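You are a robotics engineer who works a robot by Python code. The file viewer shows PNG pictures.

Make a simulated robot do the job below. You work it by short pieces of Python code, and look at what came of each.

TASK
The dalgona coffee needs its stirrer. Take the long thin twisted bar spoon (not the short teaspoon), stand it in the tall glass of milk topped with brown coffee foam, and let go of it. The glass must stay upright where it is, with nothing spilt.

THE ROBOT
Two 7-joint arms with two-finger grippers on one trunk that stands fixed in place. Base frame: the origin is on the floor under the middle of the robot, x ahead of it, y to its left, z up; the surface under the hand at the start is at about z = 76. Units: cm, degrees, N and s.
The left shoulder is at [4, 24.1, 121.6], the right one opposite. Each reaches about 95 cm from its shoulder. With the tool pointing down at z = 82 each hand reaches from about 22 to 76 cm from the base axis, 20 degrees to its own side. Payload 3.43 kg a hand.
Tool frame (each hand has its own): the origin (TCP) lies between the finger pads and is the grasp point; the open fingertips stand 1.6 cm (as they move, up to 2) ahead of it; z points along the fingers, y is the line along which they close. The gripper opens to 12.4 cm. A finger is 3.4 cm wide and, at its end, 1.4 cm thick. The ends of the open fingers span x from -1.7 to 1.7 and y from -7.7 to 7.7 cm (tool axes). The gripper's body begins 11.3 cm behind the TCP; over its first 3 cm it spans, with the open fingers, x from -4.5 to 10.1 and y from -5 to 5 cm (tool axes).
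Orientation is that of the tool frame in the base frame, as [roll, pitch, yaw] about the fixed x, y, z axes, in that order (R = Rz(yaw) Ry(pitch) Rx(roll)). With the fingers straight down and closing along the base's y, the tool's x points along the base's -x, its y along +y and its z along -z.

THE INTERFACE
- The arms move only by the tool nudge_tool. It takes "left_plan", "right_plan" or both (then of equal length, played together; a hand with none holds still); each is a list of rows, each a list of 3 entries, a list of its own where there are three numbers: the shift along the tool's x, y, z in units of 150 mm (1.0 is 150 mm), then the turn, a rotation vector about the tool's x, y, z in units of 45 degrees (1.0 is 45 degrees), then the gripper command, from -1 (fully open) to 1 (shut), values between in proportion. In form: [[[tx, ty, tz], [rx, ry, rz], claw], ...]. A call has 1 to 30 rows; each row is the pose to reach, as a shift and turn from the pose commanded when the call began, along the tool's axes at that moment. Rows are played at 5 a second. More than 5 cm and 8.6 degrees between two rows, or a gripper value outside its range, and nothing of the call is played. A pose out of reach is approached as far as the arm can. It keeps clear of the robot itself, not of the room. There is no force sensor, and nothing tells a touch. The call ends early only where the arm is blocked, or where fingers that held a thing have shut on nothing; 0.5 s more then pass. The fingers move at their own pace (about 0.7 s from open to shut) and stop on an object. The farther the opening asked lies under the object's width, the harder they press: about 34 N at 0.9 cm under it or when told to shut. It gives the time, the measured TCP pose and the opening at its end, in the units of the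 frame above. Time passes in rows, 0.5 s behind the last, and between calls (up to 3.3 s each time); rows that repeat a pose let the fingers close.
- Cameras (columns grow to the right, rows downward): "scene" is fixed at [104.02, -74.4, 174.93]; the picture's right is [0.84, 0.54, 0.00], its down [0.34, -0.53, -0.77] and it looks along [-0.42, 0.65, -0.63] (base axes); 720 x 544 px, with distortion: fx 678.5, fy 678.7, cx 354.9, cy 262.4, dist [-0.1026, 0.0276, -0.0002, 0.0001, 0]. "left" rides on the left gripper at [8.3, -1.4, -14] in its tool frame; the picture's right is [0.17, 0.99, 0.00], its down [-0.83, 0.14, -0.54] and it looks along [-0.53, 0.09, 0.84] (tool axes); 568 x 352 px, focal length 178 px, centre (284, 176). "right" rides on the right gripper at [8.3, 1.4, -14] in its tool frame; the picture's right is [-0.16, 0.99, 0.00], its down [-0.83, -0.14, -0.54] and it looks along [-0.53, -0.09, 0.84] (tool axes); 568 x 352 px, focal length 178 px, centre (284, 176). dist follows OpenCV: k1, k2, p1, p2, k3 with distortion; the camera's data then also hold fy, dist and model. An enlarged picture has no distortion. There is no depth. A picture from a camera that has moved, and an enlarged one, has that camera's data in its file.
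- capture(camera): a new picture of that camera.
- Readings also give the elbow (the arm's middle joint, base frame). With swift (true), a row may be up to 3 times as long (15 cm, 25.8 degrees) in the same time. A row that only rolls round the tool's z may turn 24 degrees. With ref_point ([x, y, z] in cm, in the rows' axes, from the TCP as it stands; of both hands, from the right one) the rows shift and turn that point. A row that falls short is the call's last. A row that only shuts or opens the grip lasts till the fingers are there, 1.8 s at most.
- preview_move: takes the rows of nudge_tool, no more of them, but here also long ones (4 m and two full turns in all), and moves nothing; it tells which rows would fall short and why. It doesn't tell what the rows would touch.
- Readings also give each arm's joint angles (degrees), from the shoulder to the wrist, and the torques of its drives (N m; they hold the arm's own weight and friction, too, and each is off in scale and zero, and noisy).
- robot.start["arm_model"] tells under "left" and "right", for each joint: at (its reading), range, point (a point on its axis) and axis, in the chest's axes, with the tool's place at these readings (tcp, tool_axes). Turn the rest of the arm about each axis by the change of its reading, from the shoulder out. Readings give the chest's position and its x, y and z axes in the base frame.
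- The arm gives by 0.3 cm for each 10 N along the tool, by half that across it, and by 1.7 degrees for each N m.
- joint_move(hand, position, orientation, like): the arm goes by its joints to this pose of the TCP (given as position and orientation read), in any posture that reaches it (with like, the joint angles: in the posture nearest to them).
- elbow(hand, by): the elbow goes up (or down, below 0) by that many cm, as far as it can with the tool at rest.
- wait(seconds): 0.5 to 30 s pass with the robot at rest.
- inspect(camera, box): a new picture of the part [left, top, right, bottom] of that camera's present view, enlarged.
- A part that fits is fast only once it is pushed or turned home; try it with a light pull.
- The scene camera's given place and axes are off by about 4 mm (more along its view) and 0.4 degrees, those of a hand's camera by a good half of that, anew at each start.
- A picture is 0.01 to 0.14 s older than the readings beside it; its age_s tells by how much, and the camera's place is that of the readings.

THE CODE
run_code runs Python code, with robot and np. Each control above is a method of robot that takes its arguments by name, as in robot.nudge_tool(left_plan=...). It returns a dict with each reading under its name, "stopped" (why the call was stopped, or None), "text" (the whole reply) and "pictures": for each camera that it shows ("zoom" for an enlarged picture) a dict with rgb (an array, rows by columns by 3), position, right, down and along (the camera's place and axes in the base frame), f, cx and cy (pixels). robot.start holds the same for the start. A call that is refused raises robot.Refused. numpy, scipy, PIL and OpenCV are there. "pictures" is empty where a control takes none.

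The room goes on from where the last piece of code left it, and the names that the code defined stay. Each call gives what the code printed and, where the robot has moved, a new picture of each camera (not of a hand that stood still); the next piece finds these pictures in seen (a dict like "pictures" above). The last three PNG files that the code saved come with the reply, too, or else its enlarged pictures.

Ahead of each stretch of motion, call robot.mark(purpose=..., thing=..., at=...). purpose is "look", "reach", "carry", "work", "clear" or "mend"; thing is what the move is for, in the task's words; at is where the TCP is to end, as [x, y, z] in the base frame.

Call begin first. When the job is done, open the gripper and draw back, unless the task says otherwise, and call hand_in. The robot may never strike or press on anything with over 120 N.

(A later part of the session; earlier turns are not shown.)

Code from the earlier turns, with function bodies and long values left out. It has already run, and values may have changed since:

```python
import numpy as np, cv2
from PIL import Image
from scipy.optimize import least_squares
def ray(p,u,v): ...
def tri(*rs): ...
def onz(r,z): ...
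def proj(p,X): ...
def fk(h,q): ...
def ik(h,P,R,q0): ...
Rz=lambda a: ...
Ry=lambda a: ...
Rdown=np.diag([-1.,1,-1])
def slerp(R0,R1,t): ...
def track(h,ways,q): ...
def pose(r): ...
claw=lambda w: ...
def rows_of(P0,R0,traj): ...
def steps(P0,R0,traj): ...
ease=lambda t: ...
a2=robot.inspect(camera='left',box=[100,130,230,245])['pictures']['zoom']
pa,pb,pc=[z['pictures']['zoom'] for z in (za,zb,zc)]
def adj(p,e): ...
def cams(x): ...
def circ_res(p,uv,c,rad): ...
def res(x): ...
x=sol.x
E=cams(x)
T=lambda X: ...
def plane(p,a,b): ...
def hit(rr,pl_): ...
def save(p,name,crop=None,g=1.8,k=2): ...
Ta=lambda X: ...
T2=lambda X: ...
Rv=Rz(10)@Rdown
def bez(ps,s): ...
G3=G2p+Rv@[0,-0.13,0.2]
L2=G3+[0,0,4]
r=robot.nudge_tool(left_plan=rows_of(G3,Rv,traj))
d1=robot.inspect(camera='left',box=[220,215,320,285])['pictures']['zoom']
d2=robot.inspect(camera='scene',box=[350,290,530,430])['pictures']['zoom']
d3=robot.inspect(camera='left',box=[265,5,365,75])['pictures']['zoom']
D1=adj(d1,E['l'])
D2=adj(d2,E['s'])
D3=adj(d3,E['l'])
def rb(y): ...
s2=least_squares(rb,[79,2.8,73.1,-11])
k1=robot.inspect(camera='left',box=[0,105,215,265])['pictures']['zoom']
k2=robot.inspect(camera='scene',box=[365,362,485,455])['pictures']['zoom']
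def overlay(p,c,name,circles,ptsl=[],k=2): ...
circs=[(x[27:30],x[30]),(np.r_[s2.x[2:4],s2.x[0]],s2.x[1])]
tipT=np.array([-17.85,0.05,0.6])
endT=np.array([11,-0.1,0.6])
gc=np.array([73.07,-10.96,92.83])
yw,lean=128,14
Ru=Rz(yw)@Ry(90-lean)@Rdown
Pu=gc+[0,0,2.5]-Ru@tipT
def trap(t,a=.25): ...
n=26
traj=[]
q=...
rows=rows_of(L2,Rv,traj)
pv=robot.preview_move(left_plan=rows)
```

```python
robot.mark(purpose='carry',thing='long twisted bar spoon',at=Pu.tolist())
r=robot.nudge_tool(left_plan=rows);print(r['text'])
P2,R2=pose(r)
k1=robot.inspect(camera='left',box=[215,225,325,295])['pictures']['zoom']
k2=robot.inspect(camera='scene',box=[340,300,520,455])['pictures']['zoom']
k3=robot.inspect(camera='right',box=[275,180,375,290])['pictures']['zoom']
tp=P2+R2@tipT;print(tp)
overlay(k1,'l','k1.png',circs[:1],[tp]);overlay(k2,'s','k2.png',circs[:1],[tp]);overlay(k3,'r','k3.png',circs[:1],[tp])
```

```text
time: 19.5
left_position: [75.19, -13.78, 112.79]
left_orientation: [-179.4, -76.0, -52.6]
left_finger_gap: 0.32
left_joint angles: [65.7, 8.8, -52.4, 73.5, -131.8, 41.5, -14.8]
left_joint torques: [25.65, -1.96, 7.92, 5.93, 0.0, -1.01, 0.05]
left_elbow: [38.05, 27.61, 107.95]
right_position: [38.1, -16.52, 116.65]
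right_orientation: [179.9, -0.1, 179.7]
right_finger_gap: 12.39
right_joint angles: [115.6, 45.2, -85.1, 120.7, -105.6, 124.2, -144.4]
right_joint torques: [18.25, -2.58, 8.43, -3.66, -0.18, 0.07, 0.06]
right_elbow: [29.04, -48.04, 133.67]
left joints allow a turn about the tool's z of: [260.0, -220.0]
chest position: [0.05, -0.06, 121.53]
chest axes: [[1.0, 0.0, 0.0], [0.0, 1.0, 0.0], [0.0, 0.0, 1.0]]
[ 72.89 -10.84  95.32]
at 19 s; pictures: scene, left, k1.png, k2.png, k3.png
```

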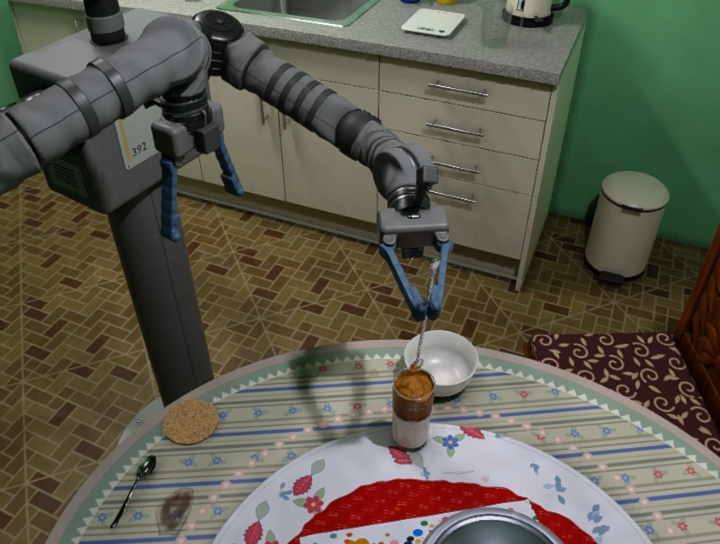

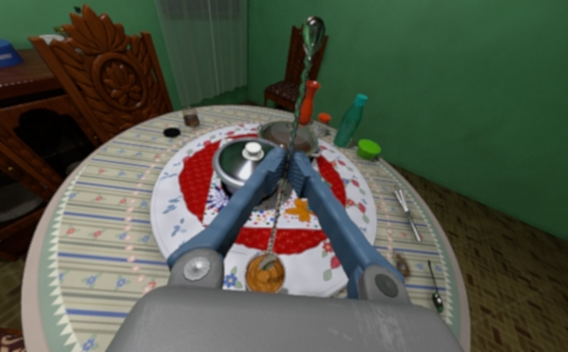

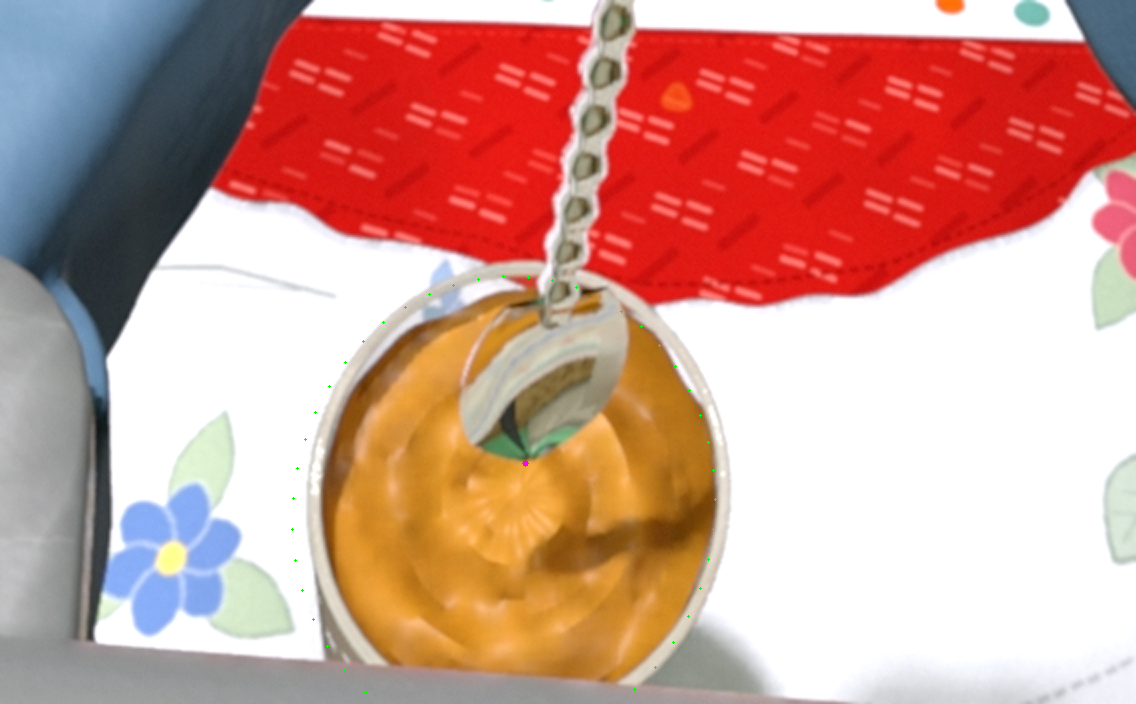

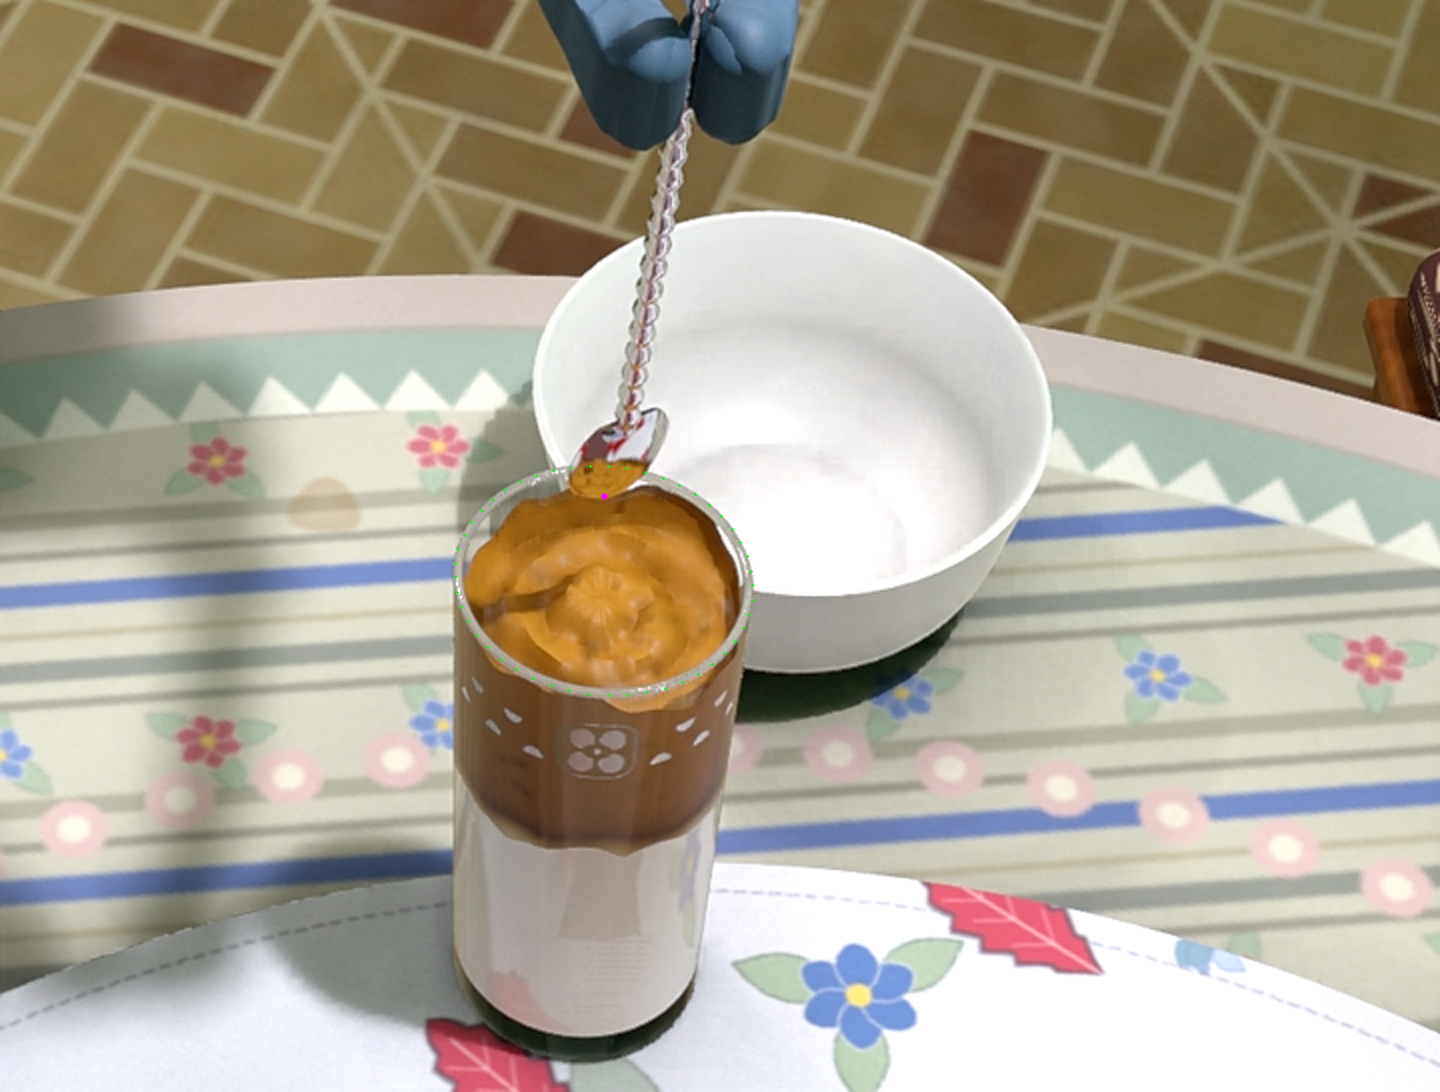

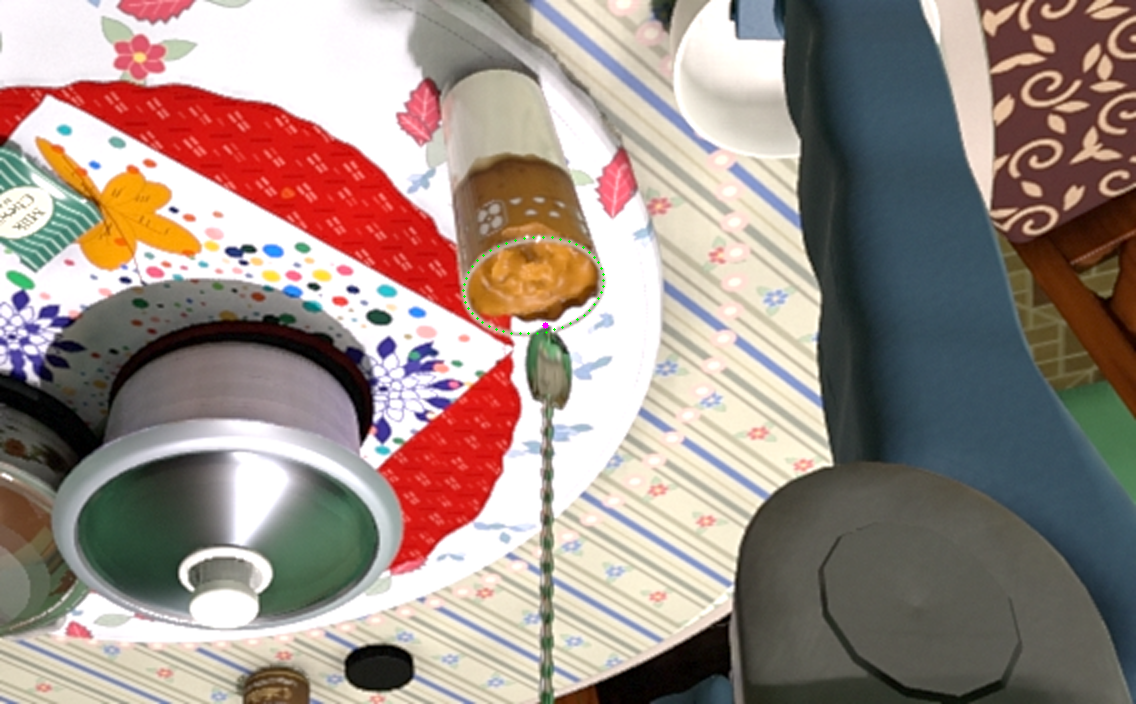

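```python
hdir=np.r_[Ru[:2,2],0];hdir/=np.linalg.norm(hdir)
Pb=np.r_[gc[:2],79.85]-0.9*hdir-Ru@tipT
n=16;traj=[(Pu+(Pb-Pu)*ease(i/n),Ru,0) for i in range(1,n+1)]
rows=rows_of(Pu,Ru,traj)
pv=robot.preview_move(left_plan=rows);print(pv['text'],Pb)
if 'every row' in pv['text']:
    robot.mark(purpose='carry',thing='long twisted bar spoon',at=Pb.tolist())
    r=robot.nudge_tool(left_plan=rows);print(r['text'])
    P2,R2=pose(r)
    k1=robot.inspect(camera='left',box=[205,150,355,290])['pictures']['zoom']
    k2=robot.inspect(camera='scene',box=[340,300,520,455])['pictures']['zoom']
    k3=robot.inspect(camera='right',box=[275,180,375,270])['pictures']['zoom']
    tp=P2+R2@tipT;print(tp)
    overlay(k1,'l','k1.png',circs[:1],[tp]);overlay(k2,'s','k2.png',circs,[tp]);overlay(k3,'r','k3.png',circs[:1],[tp])
```

```text
every row is in reach [ 74.86 -13.16  97.31]
time: 23.0
left_position: [74.7, -13.13, 97.37]
left_orientation: [-179.5, -76.0, -52.4]
left_finger_gap: 0.32
left_joint angles: [53.4, 8.6, -54.8, 67.1, -120.6, 26.6, -28.1]
left_joint torques: [24.57, -1.97, 7.34, 7.13, 0.28, -1.04, -0.06]
left_elbow: [34.28, 27.24, 101.08]
right_position: [38.1, -16.53, 116.65]
right_orientation: [179.9, -0.1, 179.7]
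right_finger_gap: 12.39
right_joint angles: [115.6, 45.2, -85.1, 120.7, -105.6, 124.2, -144.4]
right_joint torques: [17.98, -2.91, 8.64, -3.37, -0.1, 0.08, 0.02]
right_elbow: [29.04, -48.04, 133.67]
left joints allow a turn about the tool's z of: [230.0, -160.0]
chest position: [0.05, -0.06, 121.53]
chest axes: [[1.0, 0.0, 0.0], [0.0, 1.0, 0.0], [0.0, 0.0, 1.0]]
[ 72.39 -10.2   79.9 ]
at 23 s; pictures: scene, left, k1.png, k2.png, k3.png
```

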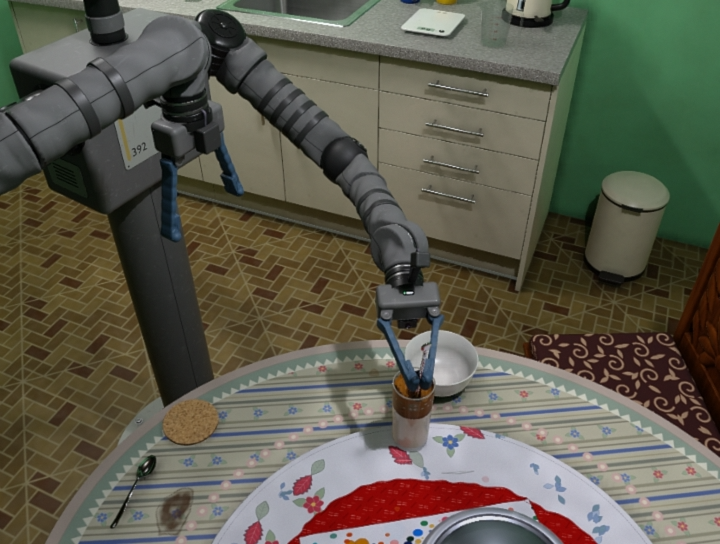

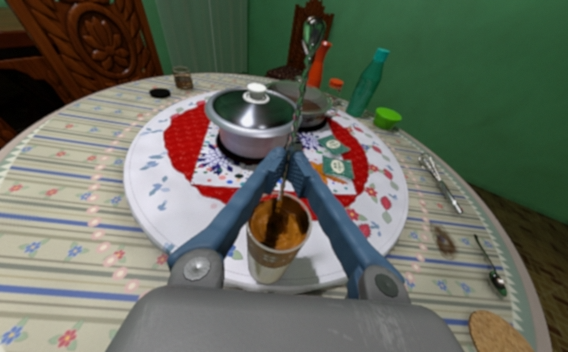

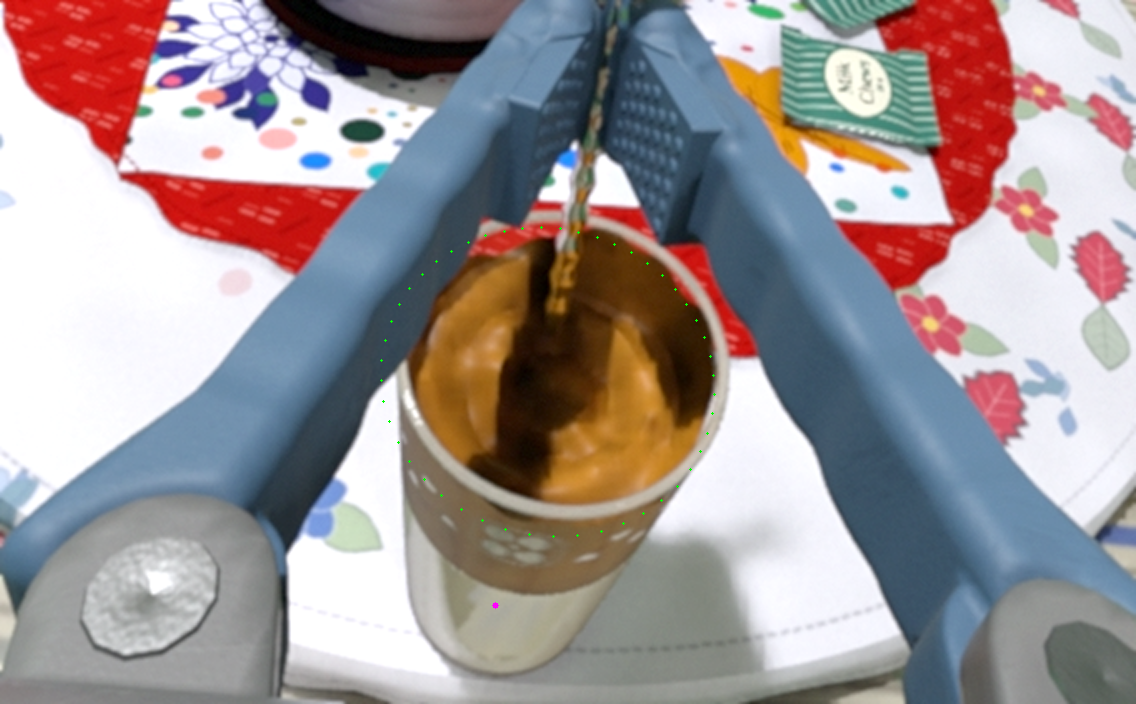

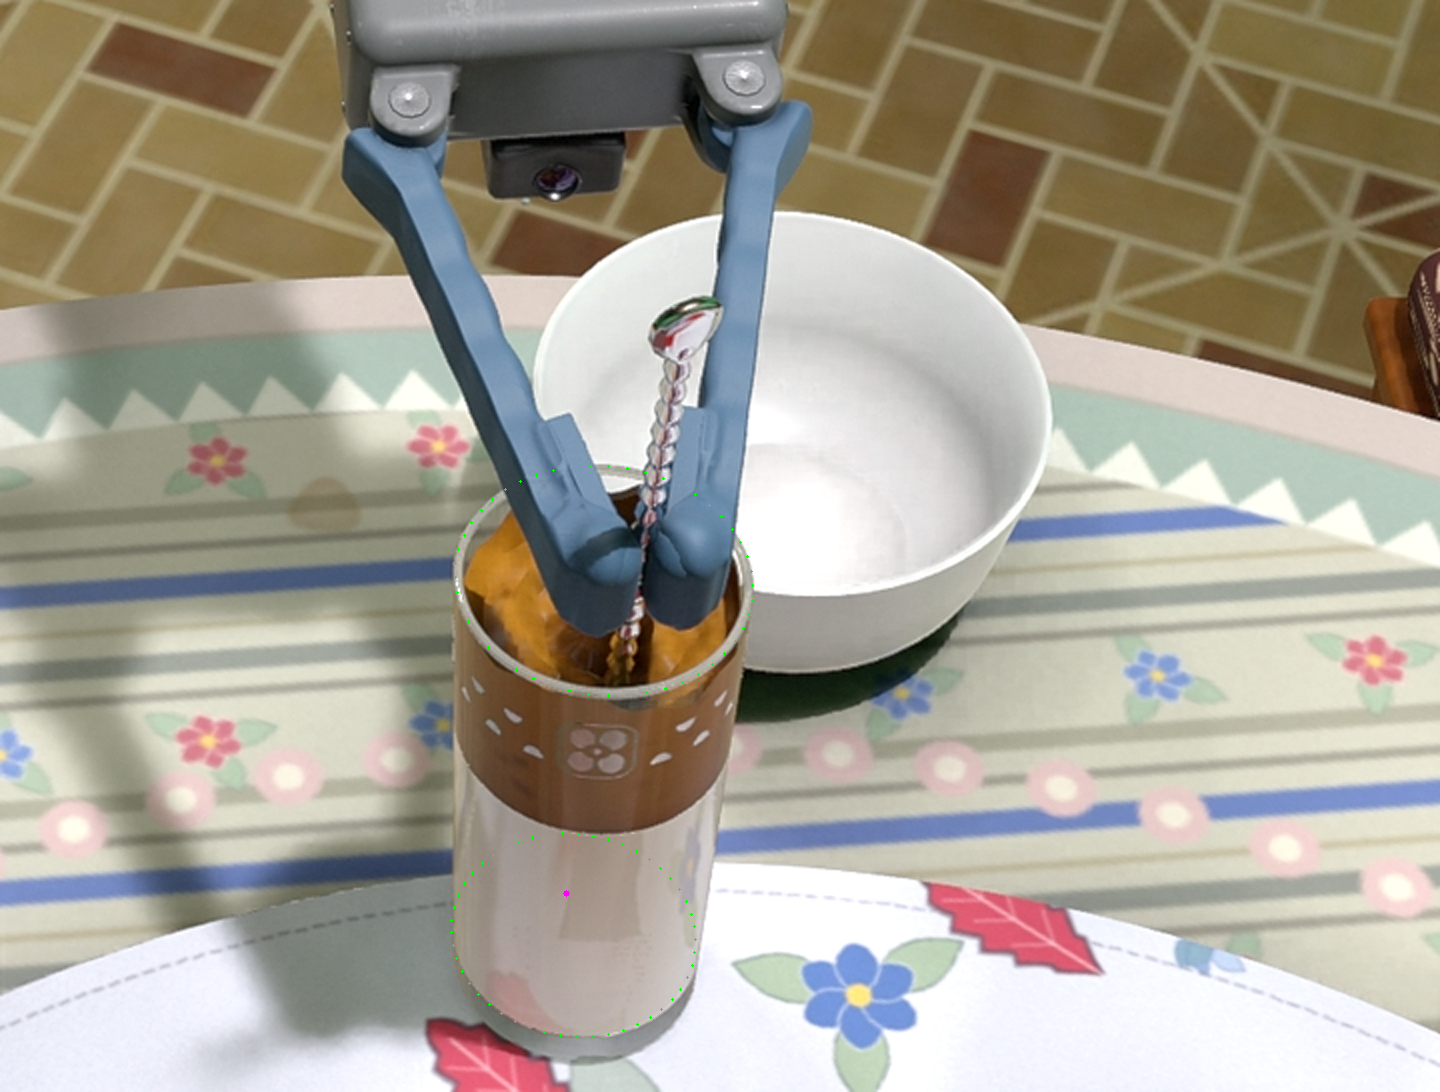

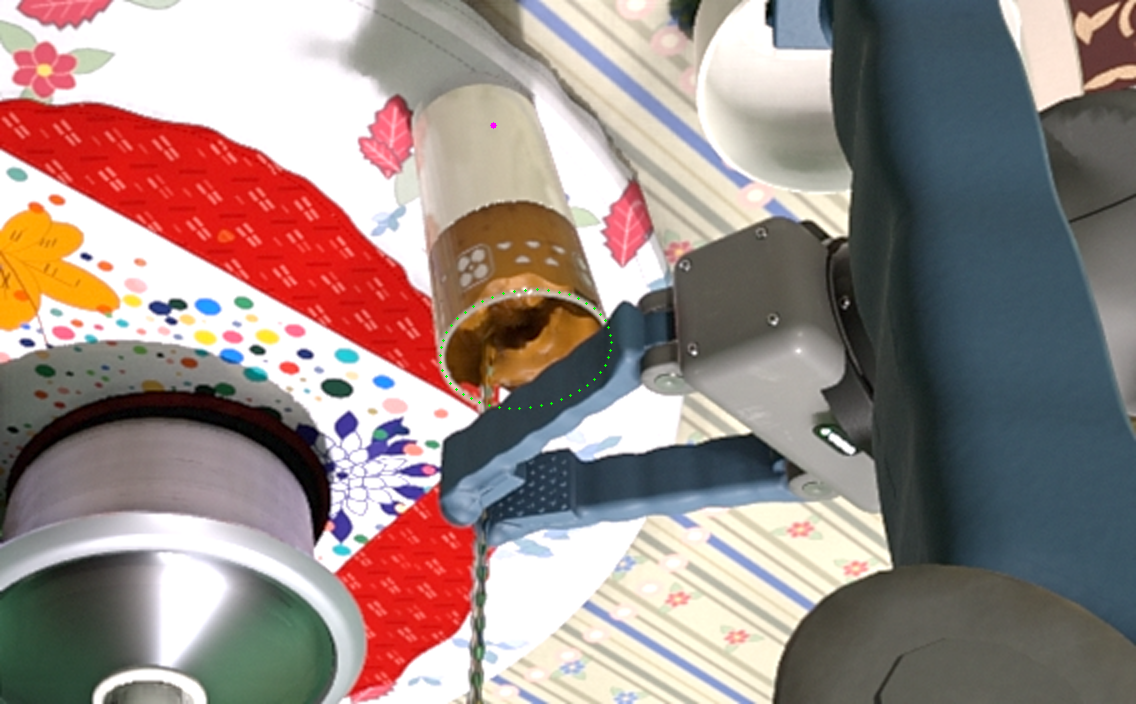

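```python
robot.mark(purpose='clear',thing='long twisted bar spoon',at=Pb.tolist())
r=robot.nudge_tool(left_plan=rows_of(Pb,Ru,[(Pb,Ru,6.0)]));print(r['text'])
k2=robot.inspect(camera='scene',box=[340,300,520,455])['pictures']['zoom']
k3=robot.inspect(camera='right',box=[265,180,385,300])['pictures']['zoom']
```

```text
time: 24.0
left_position: [74.71, -13.11, 97.34]
left_orientation: [-179.6, -75.9, -52.4]
left_finger_gap: 5.95
left_joint angles: [53.4, 8.6, -54.8, 67.1, -120.5, 26.6, -28.1]
left_joint torques: [24.64, -2.6, 6.71, 6.69, 0.2, -0.87, 0.03]
left_elbow: [34.28, 27.24, 101.08]
right_position: [38.1, -16.53, 116.65]
right_orientation: [179.9, -0.1, 179.7]
right_finger_gap: 12.39
right_joint angles: [115.6, 45.2, -85.1, 120.7, -105.6, 124.2, -144.4]
right_joint torques: [18.22, -2.12, 8.3, -4.18, -0.12, 0.02, 0.02]
right_elbow: [29.04, -48.04, 133.67]
left joints allow a turn about the tool's z of: [230.0, -160.0]
chest position: [0.05, -0.06, 121.53]
chest axes: [[1.0, 0.0, 0.0], [0.0, 1.0, 0.0], [0.0, 0.0, 1.0]]
at 24 s; pictures: scene, left, 062_zoom.png, 063_zoom.png
```

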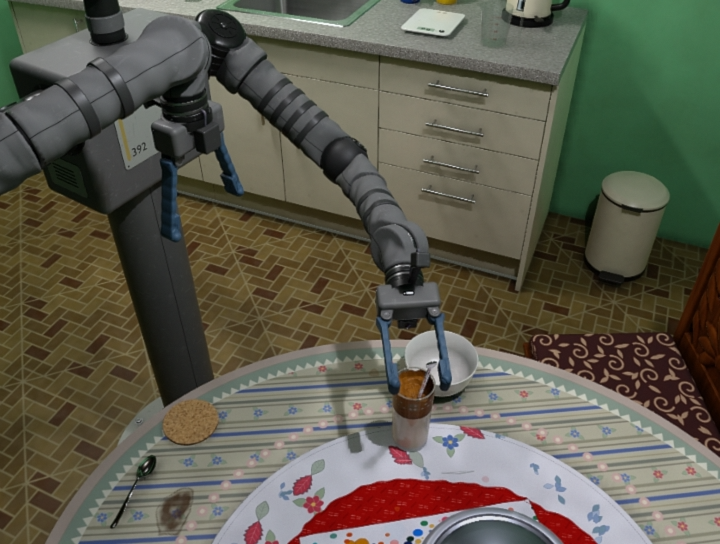

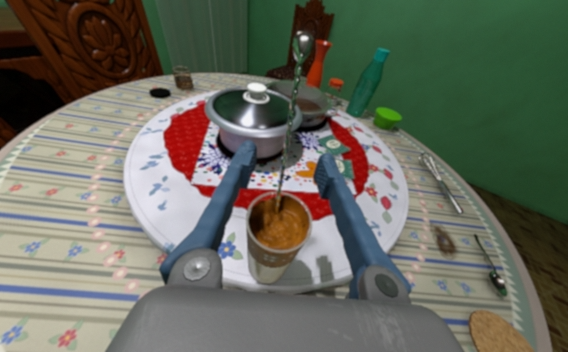

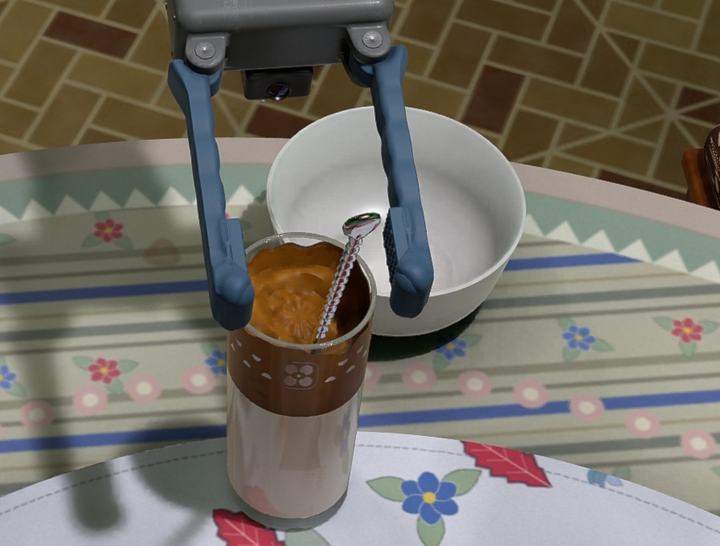

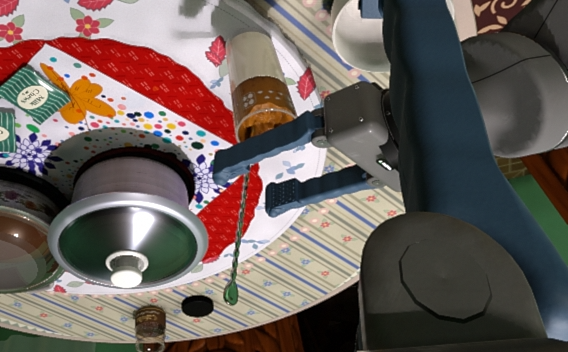

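```python
Pe=Pb-Ru[:,2]*16+[0,0,4]
n=9;traj=[(Pb+(Pe-Pb)*ease(i/n),Ru,6+6.4*ease(i/n)) for i in range(1,n+1)]
rows=rows_of(Pb,Ru,traj)
pv=robot.preview_move(left_plan=rows);print(pv['text'],Pe)
if 'every row' in pv['text']:
    robot.mark(purpose='clear',thing='long twisted bar spoon',at=Pe.tolist())
    r=robot.nudge_tool(left_plan=rows);print(r['text'])
    k2=robot.inspect(camera='scene',box=[340,315,520,470])['pictures']['zoom']
    k3=robot.inspect(camera='right',box=[265,180,385,300])['pictures']['zoom']
    k1=robot.inspect(camera='left',box=[200,85,360,240])['pictures']['zoom']
    overlay(k1,'l','k1.png',[]);overlay(k2,'s','k2.png',circs+[(x[31:34],x[34])]);overlay(k3,'r','k3.png',circs[:1])
```

```text
every row is in reach [ 65.3   -0.93 105.19]
time: 26.4
left_position: [65.05, -0.86, 105.22]
left_orientation: [-179.3, -75.9, -52.7]
left_finger_gap: 12.18
left_joint angles: [46.1, 31.3, -46.9, 104.3, -134.7, 41.5, -10.8]
left_joint torques: [19.66, 2.67, 8.32, 5.24, 0.07, -1.06, -0.1]
left_elbow: [28.74, 41.49, 100.58]
right_position: [38.1, -16.52, 116.65]
right_orientation: [179.9, -0.1, 179.7]
right_finger_gap: 12.39
right_joint angles: [115.6, 45.2, -85.1, 120.7, -105.6, 124.1, -144.4]
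right_joint torques: [18.28, -3.2, 8.3, -3.94, -0.08, 0.03, -0.01]
right_elbow: [29.04, -48.04, 133.67]
left joints allow a turn about the tool's z of: [230.0, -240.0]
chest position: [0.05, -0.06, 121.53]
chest axes: [[1.0, 0.0, 0.0], [0.0, 1.0, 0.0], [0.0, 0.0, 1.0]]
at 26 s; pictures: scene, left, k1.png, k2.png, k3.png
```

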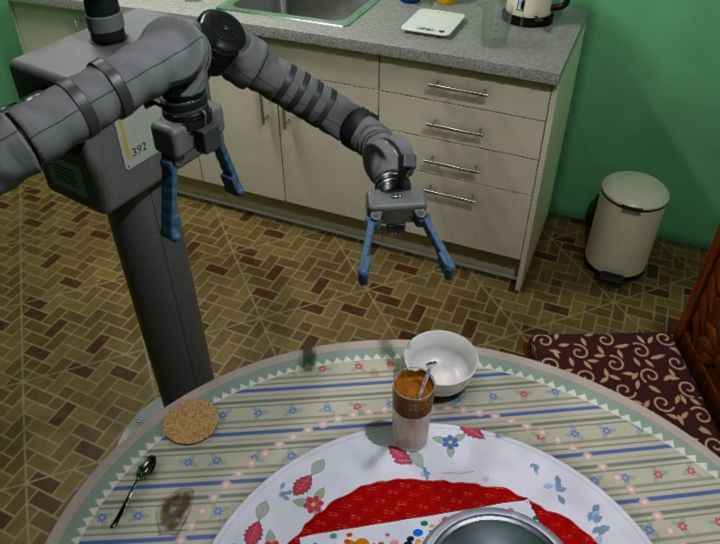

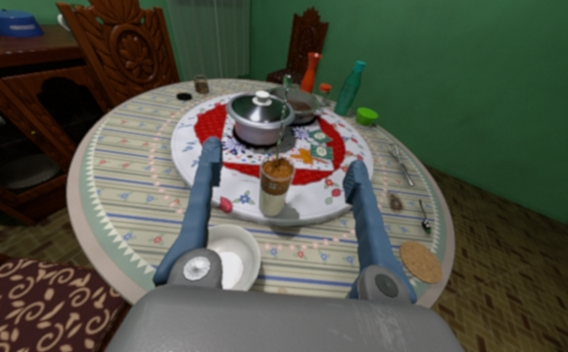

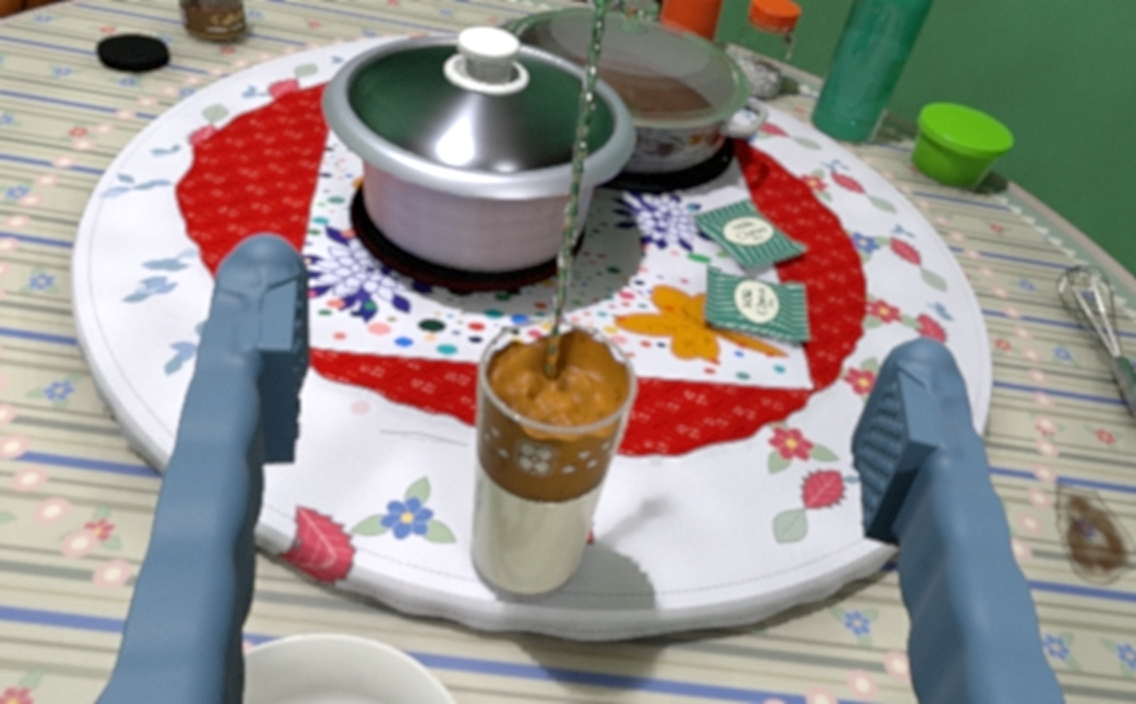

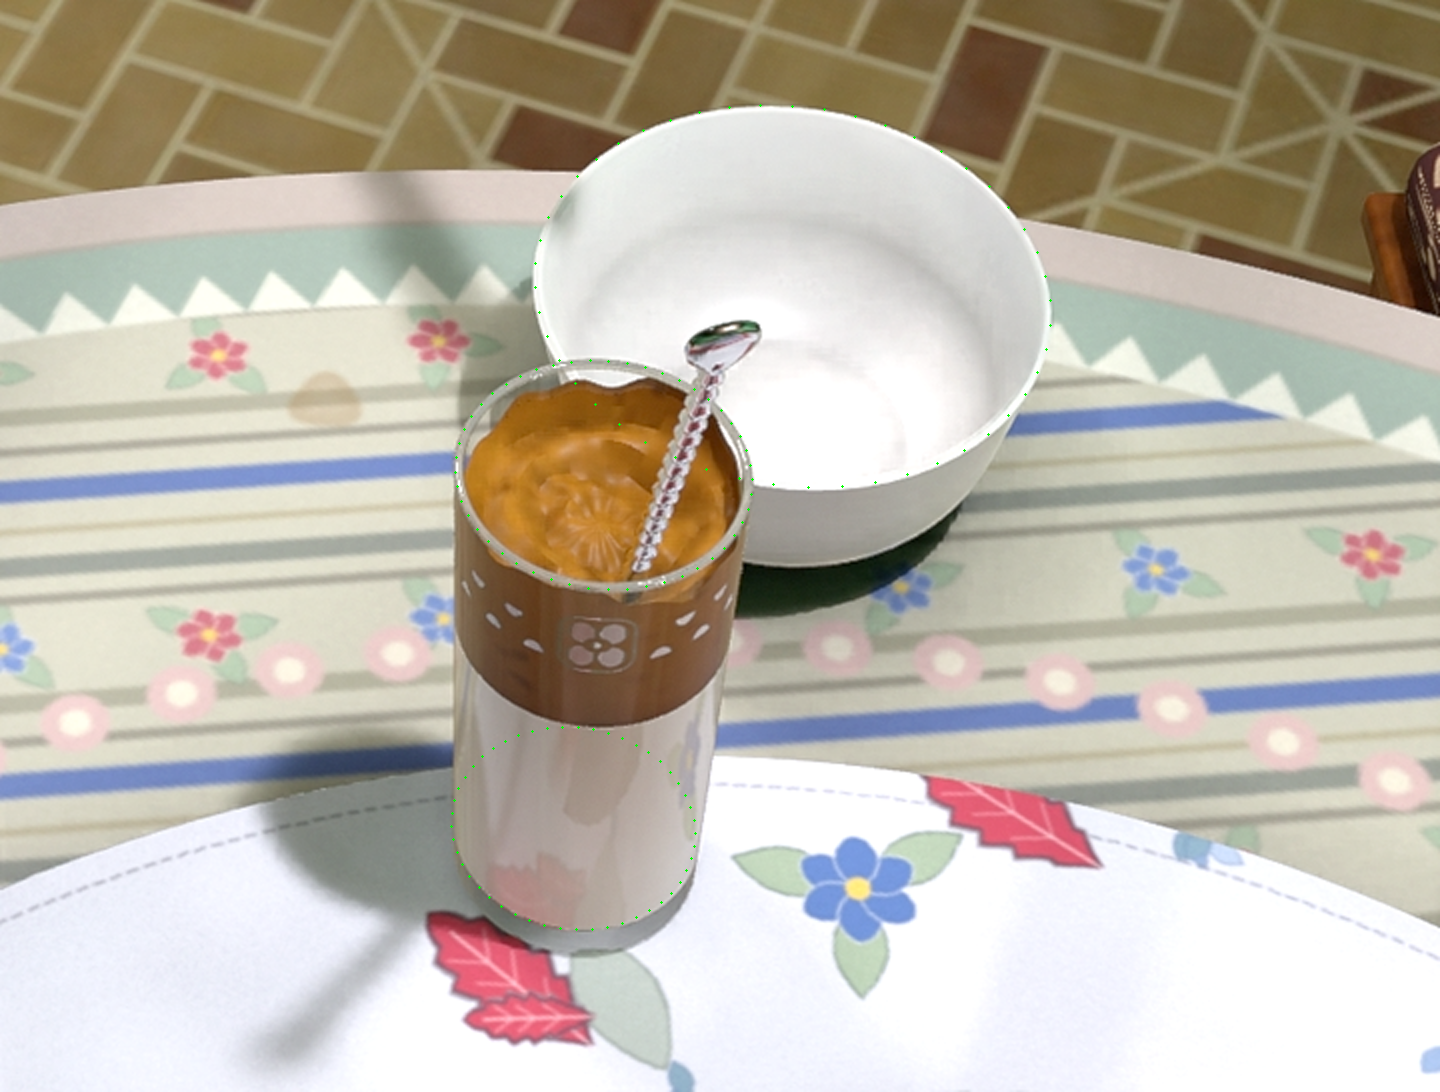

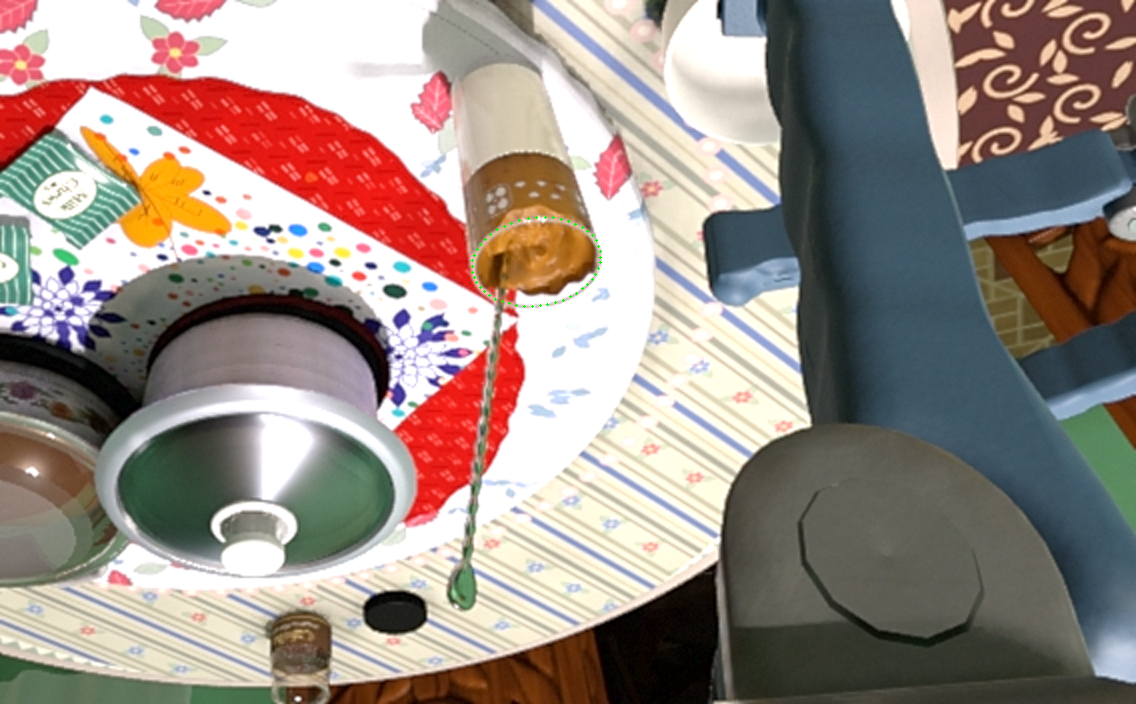

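Request:
hand_in()

```text
Handed in.
```

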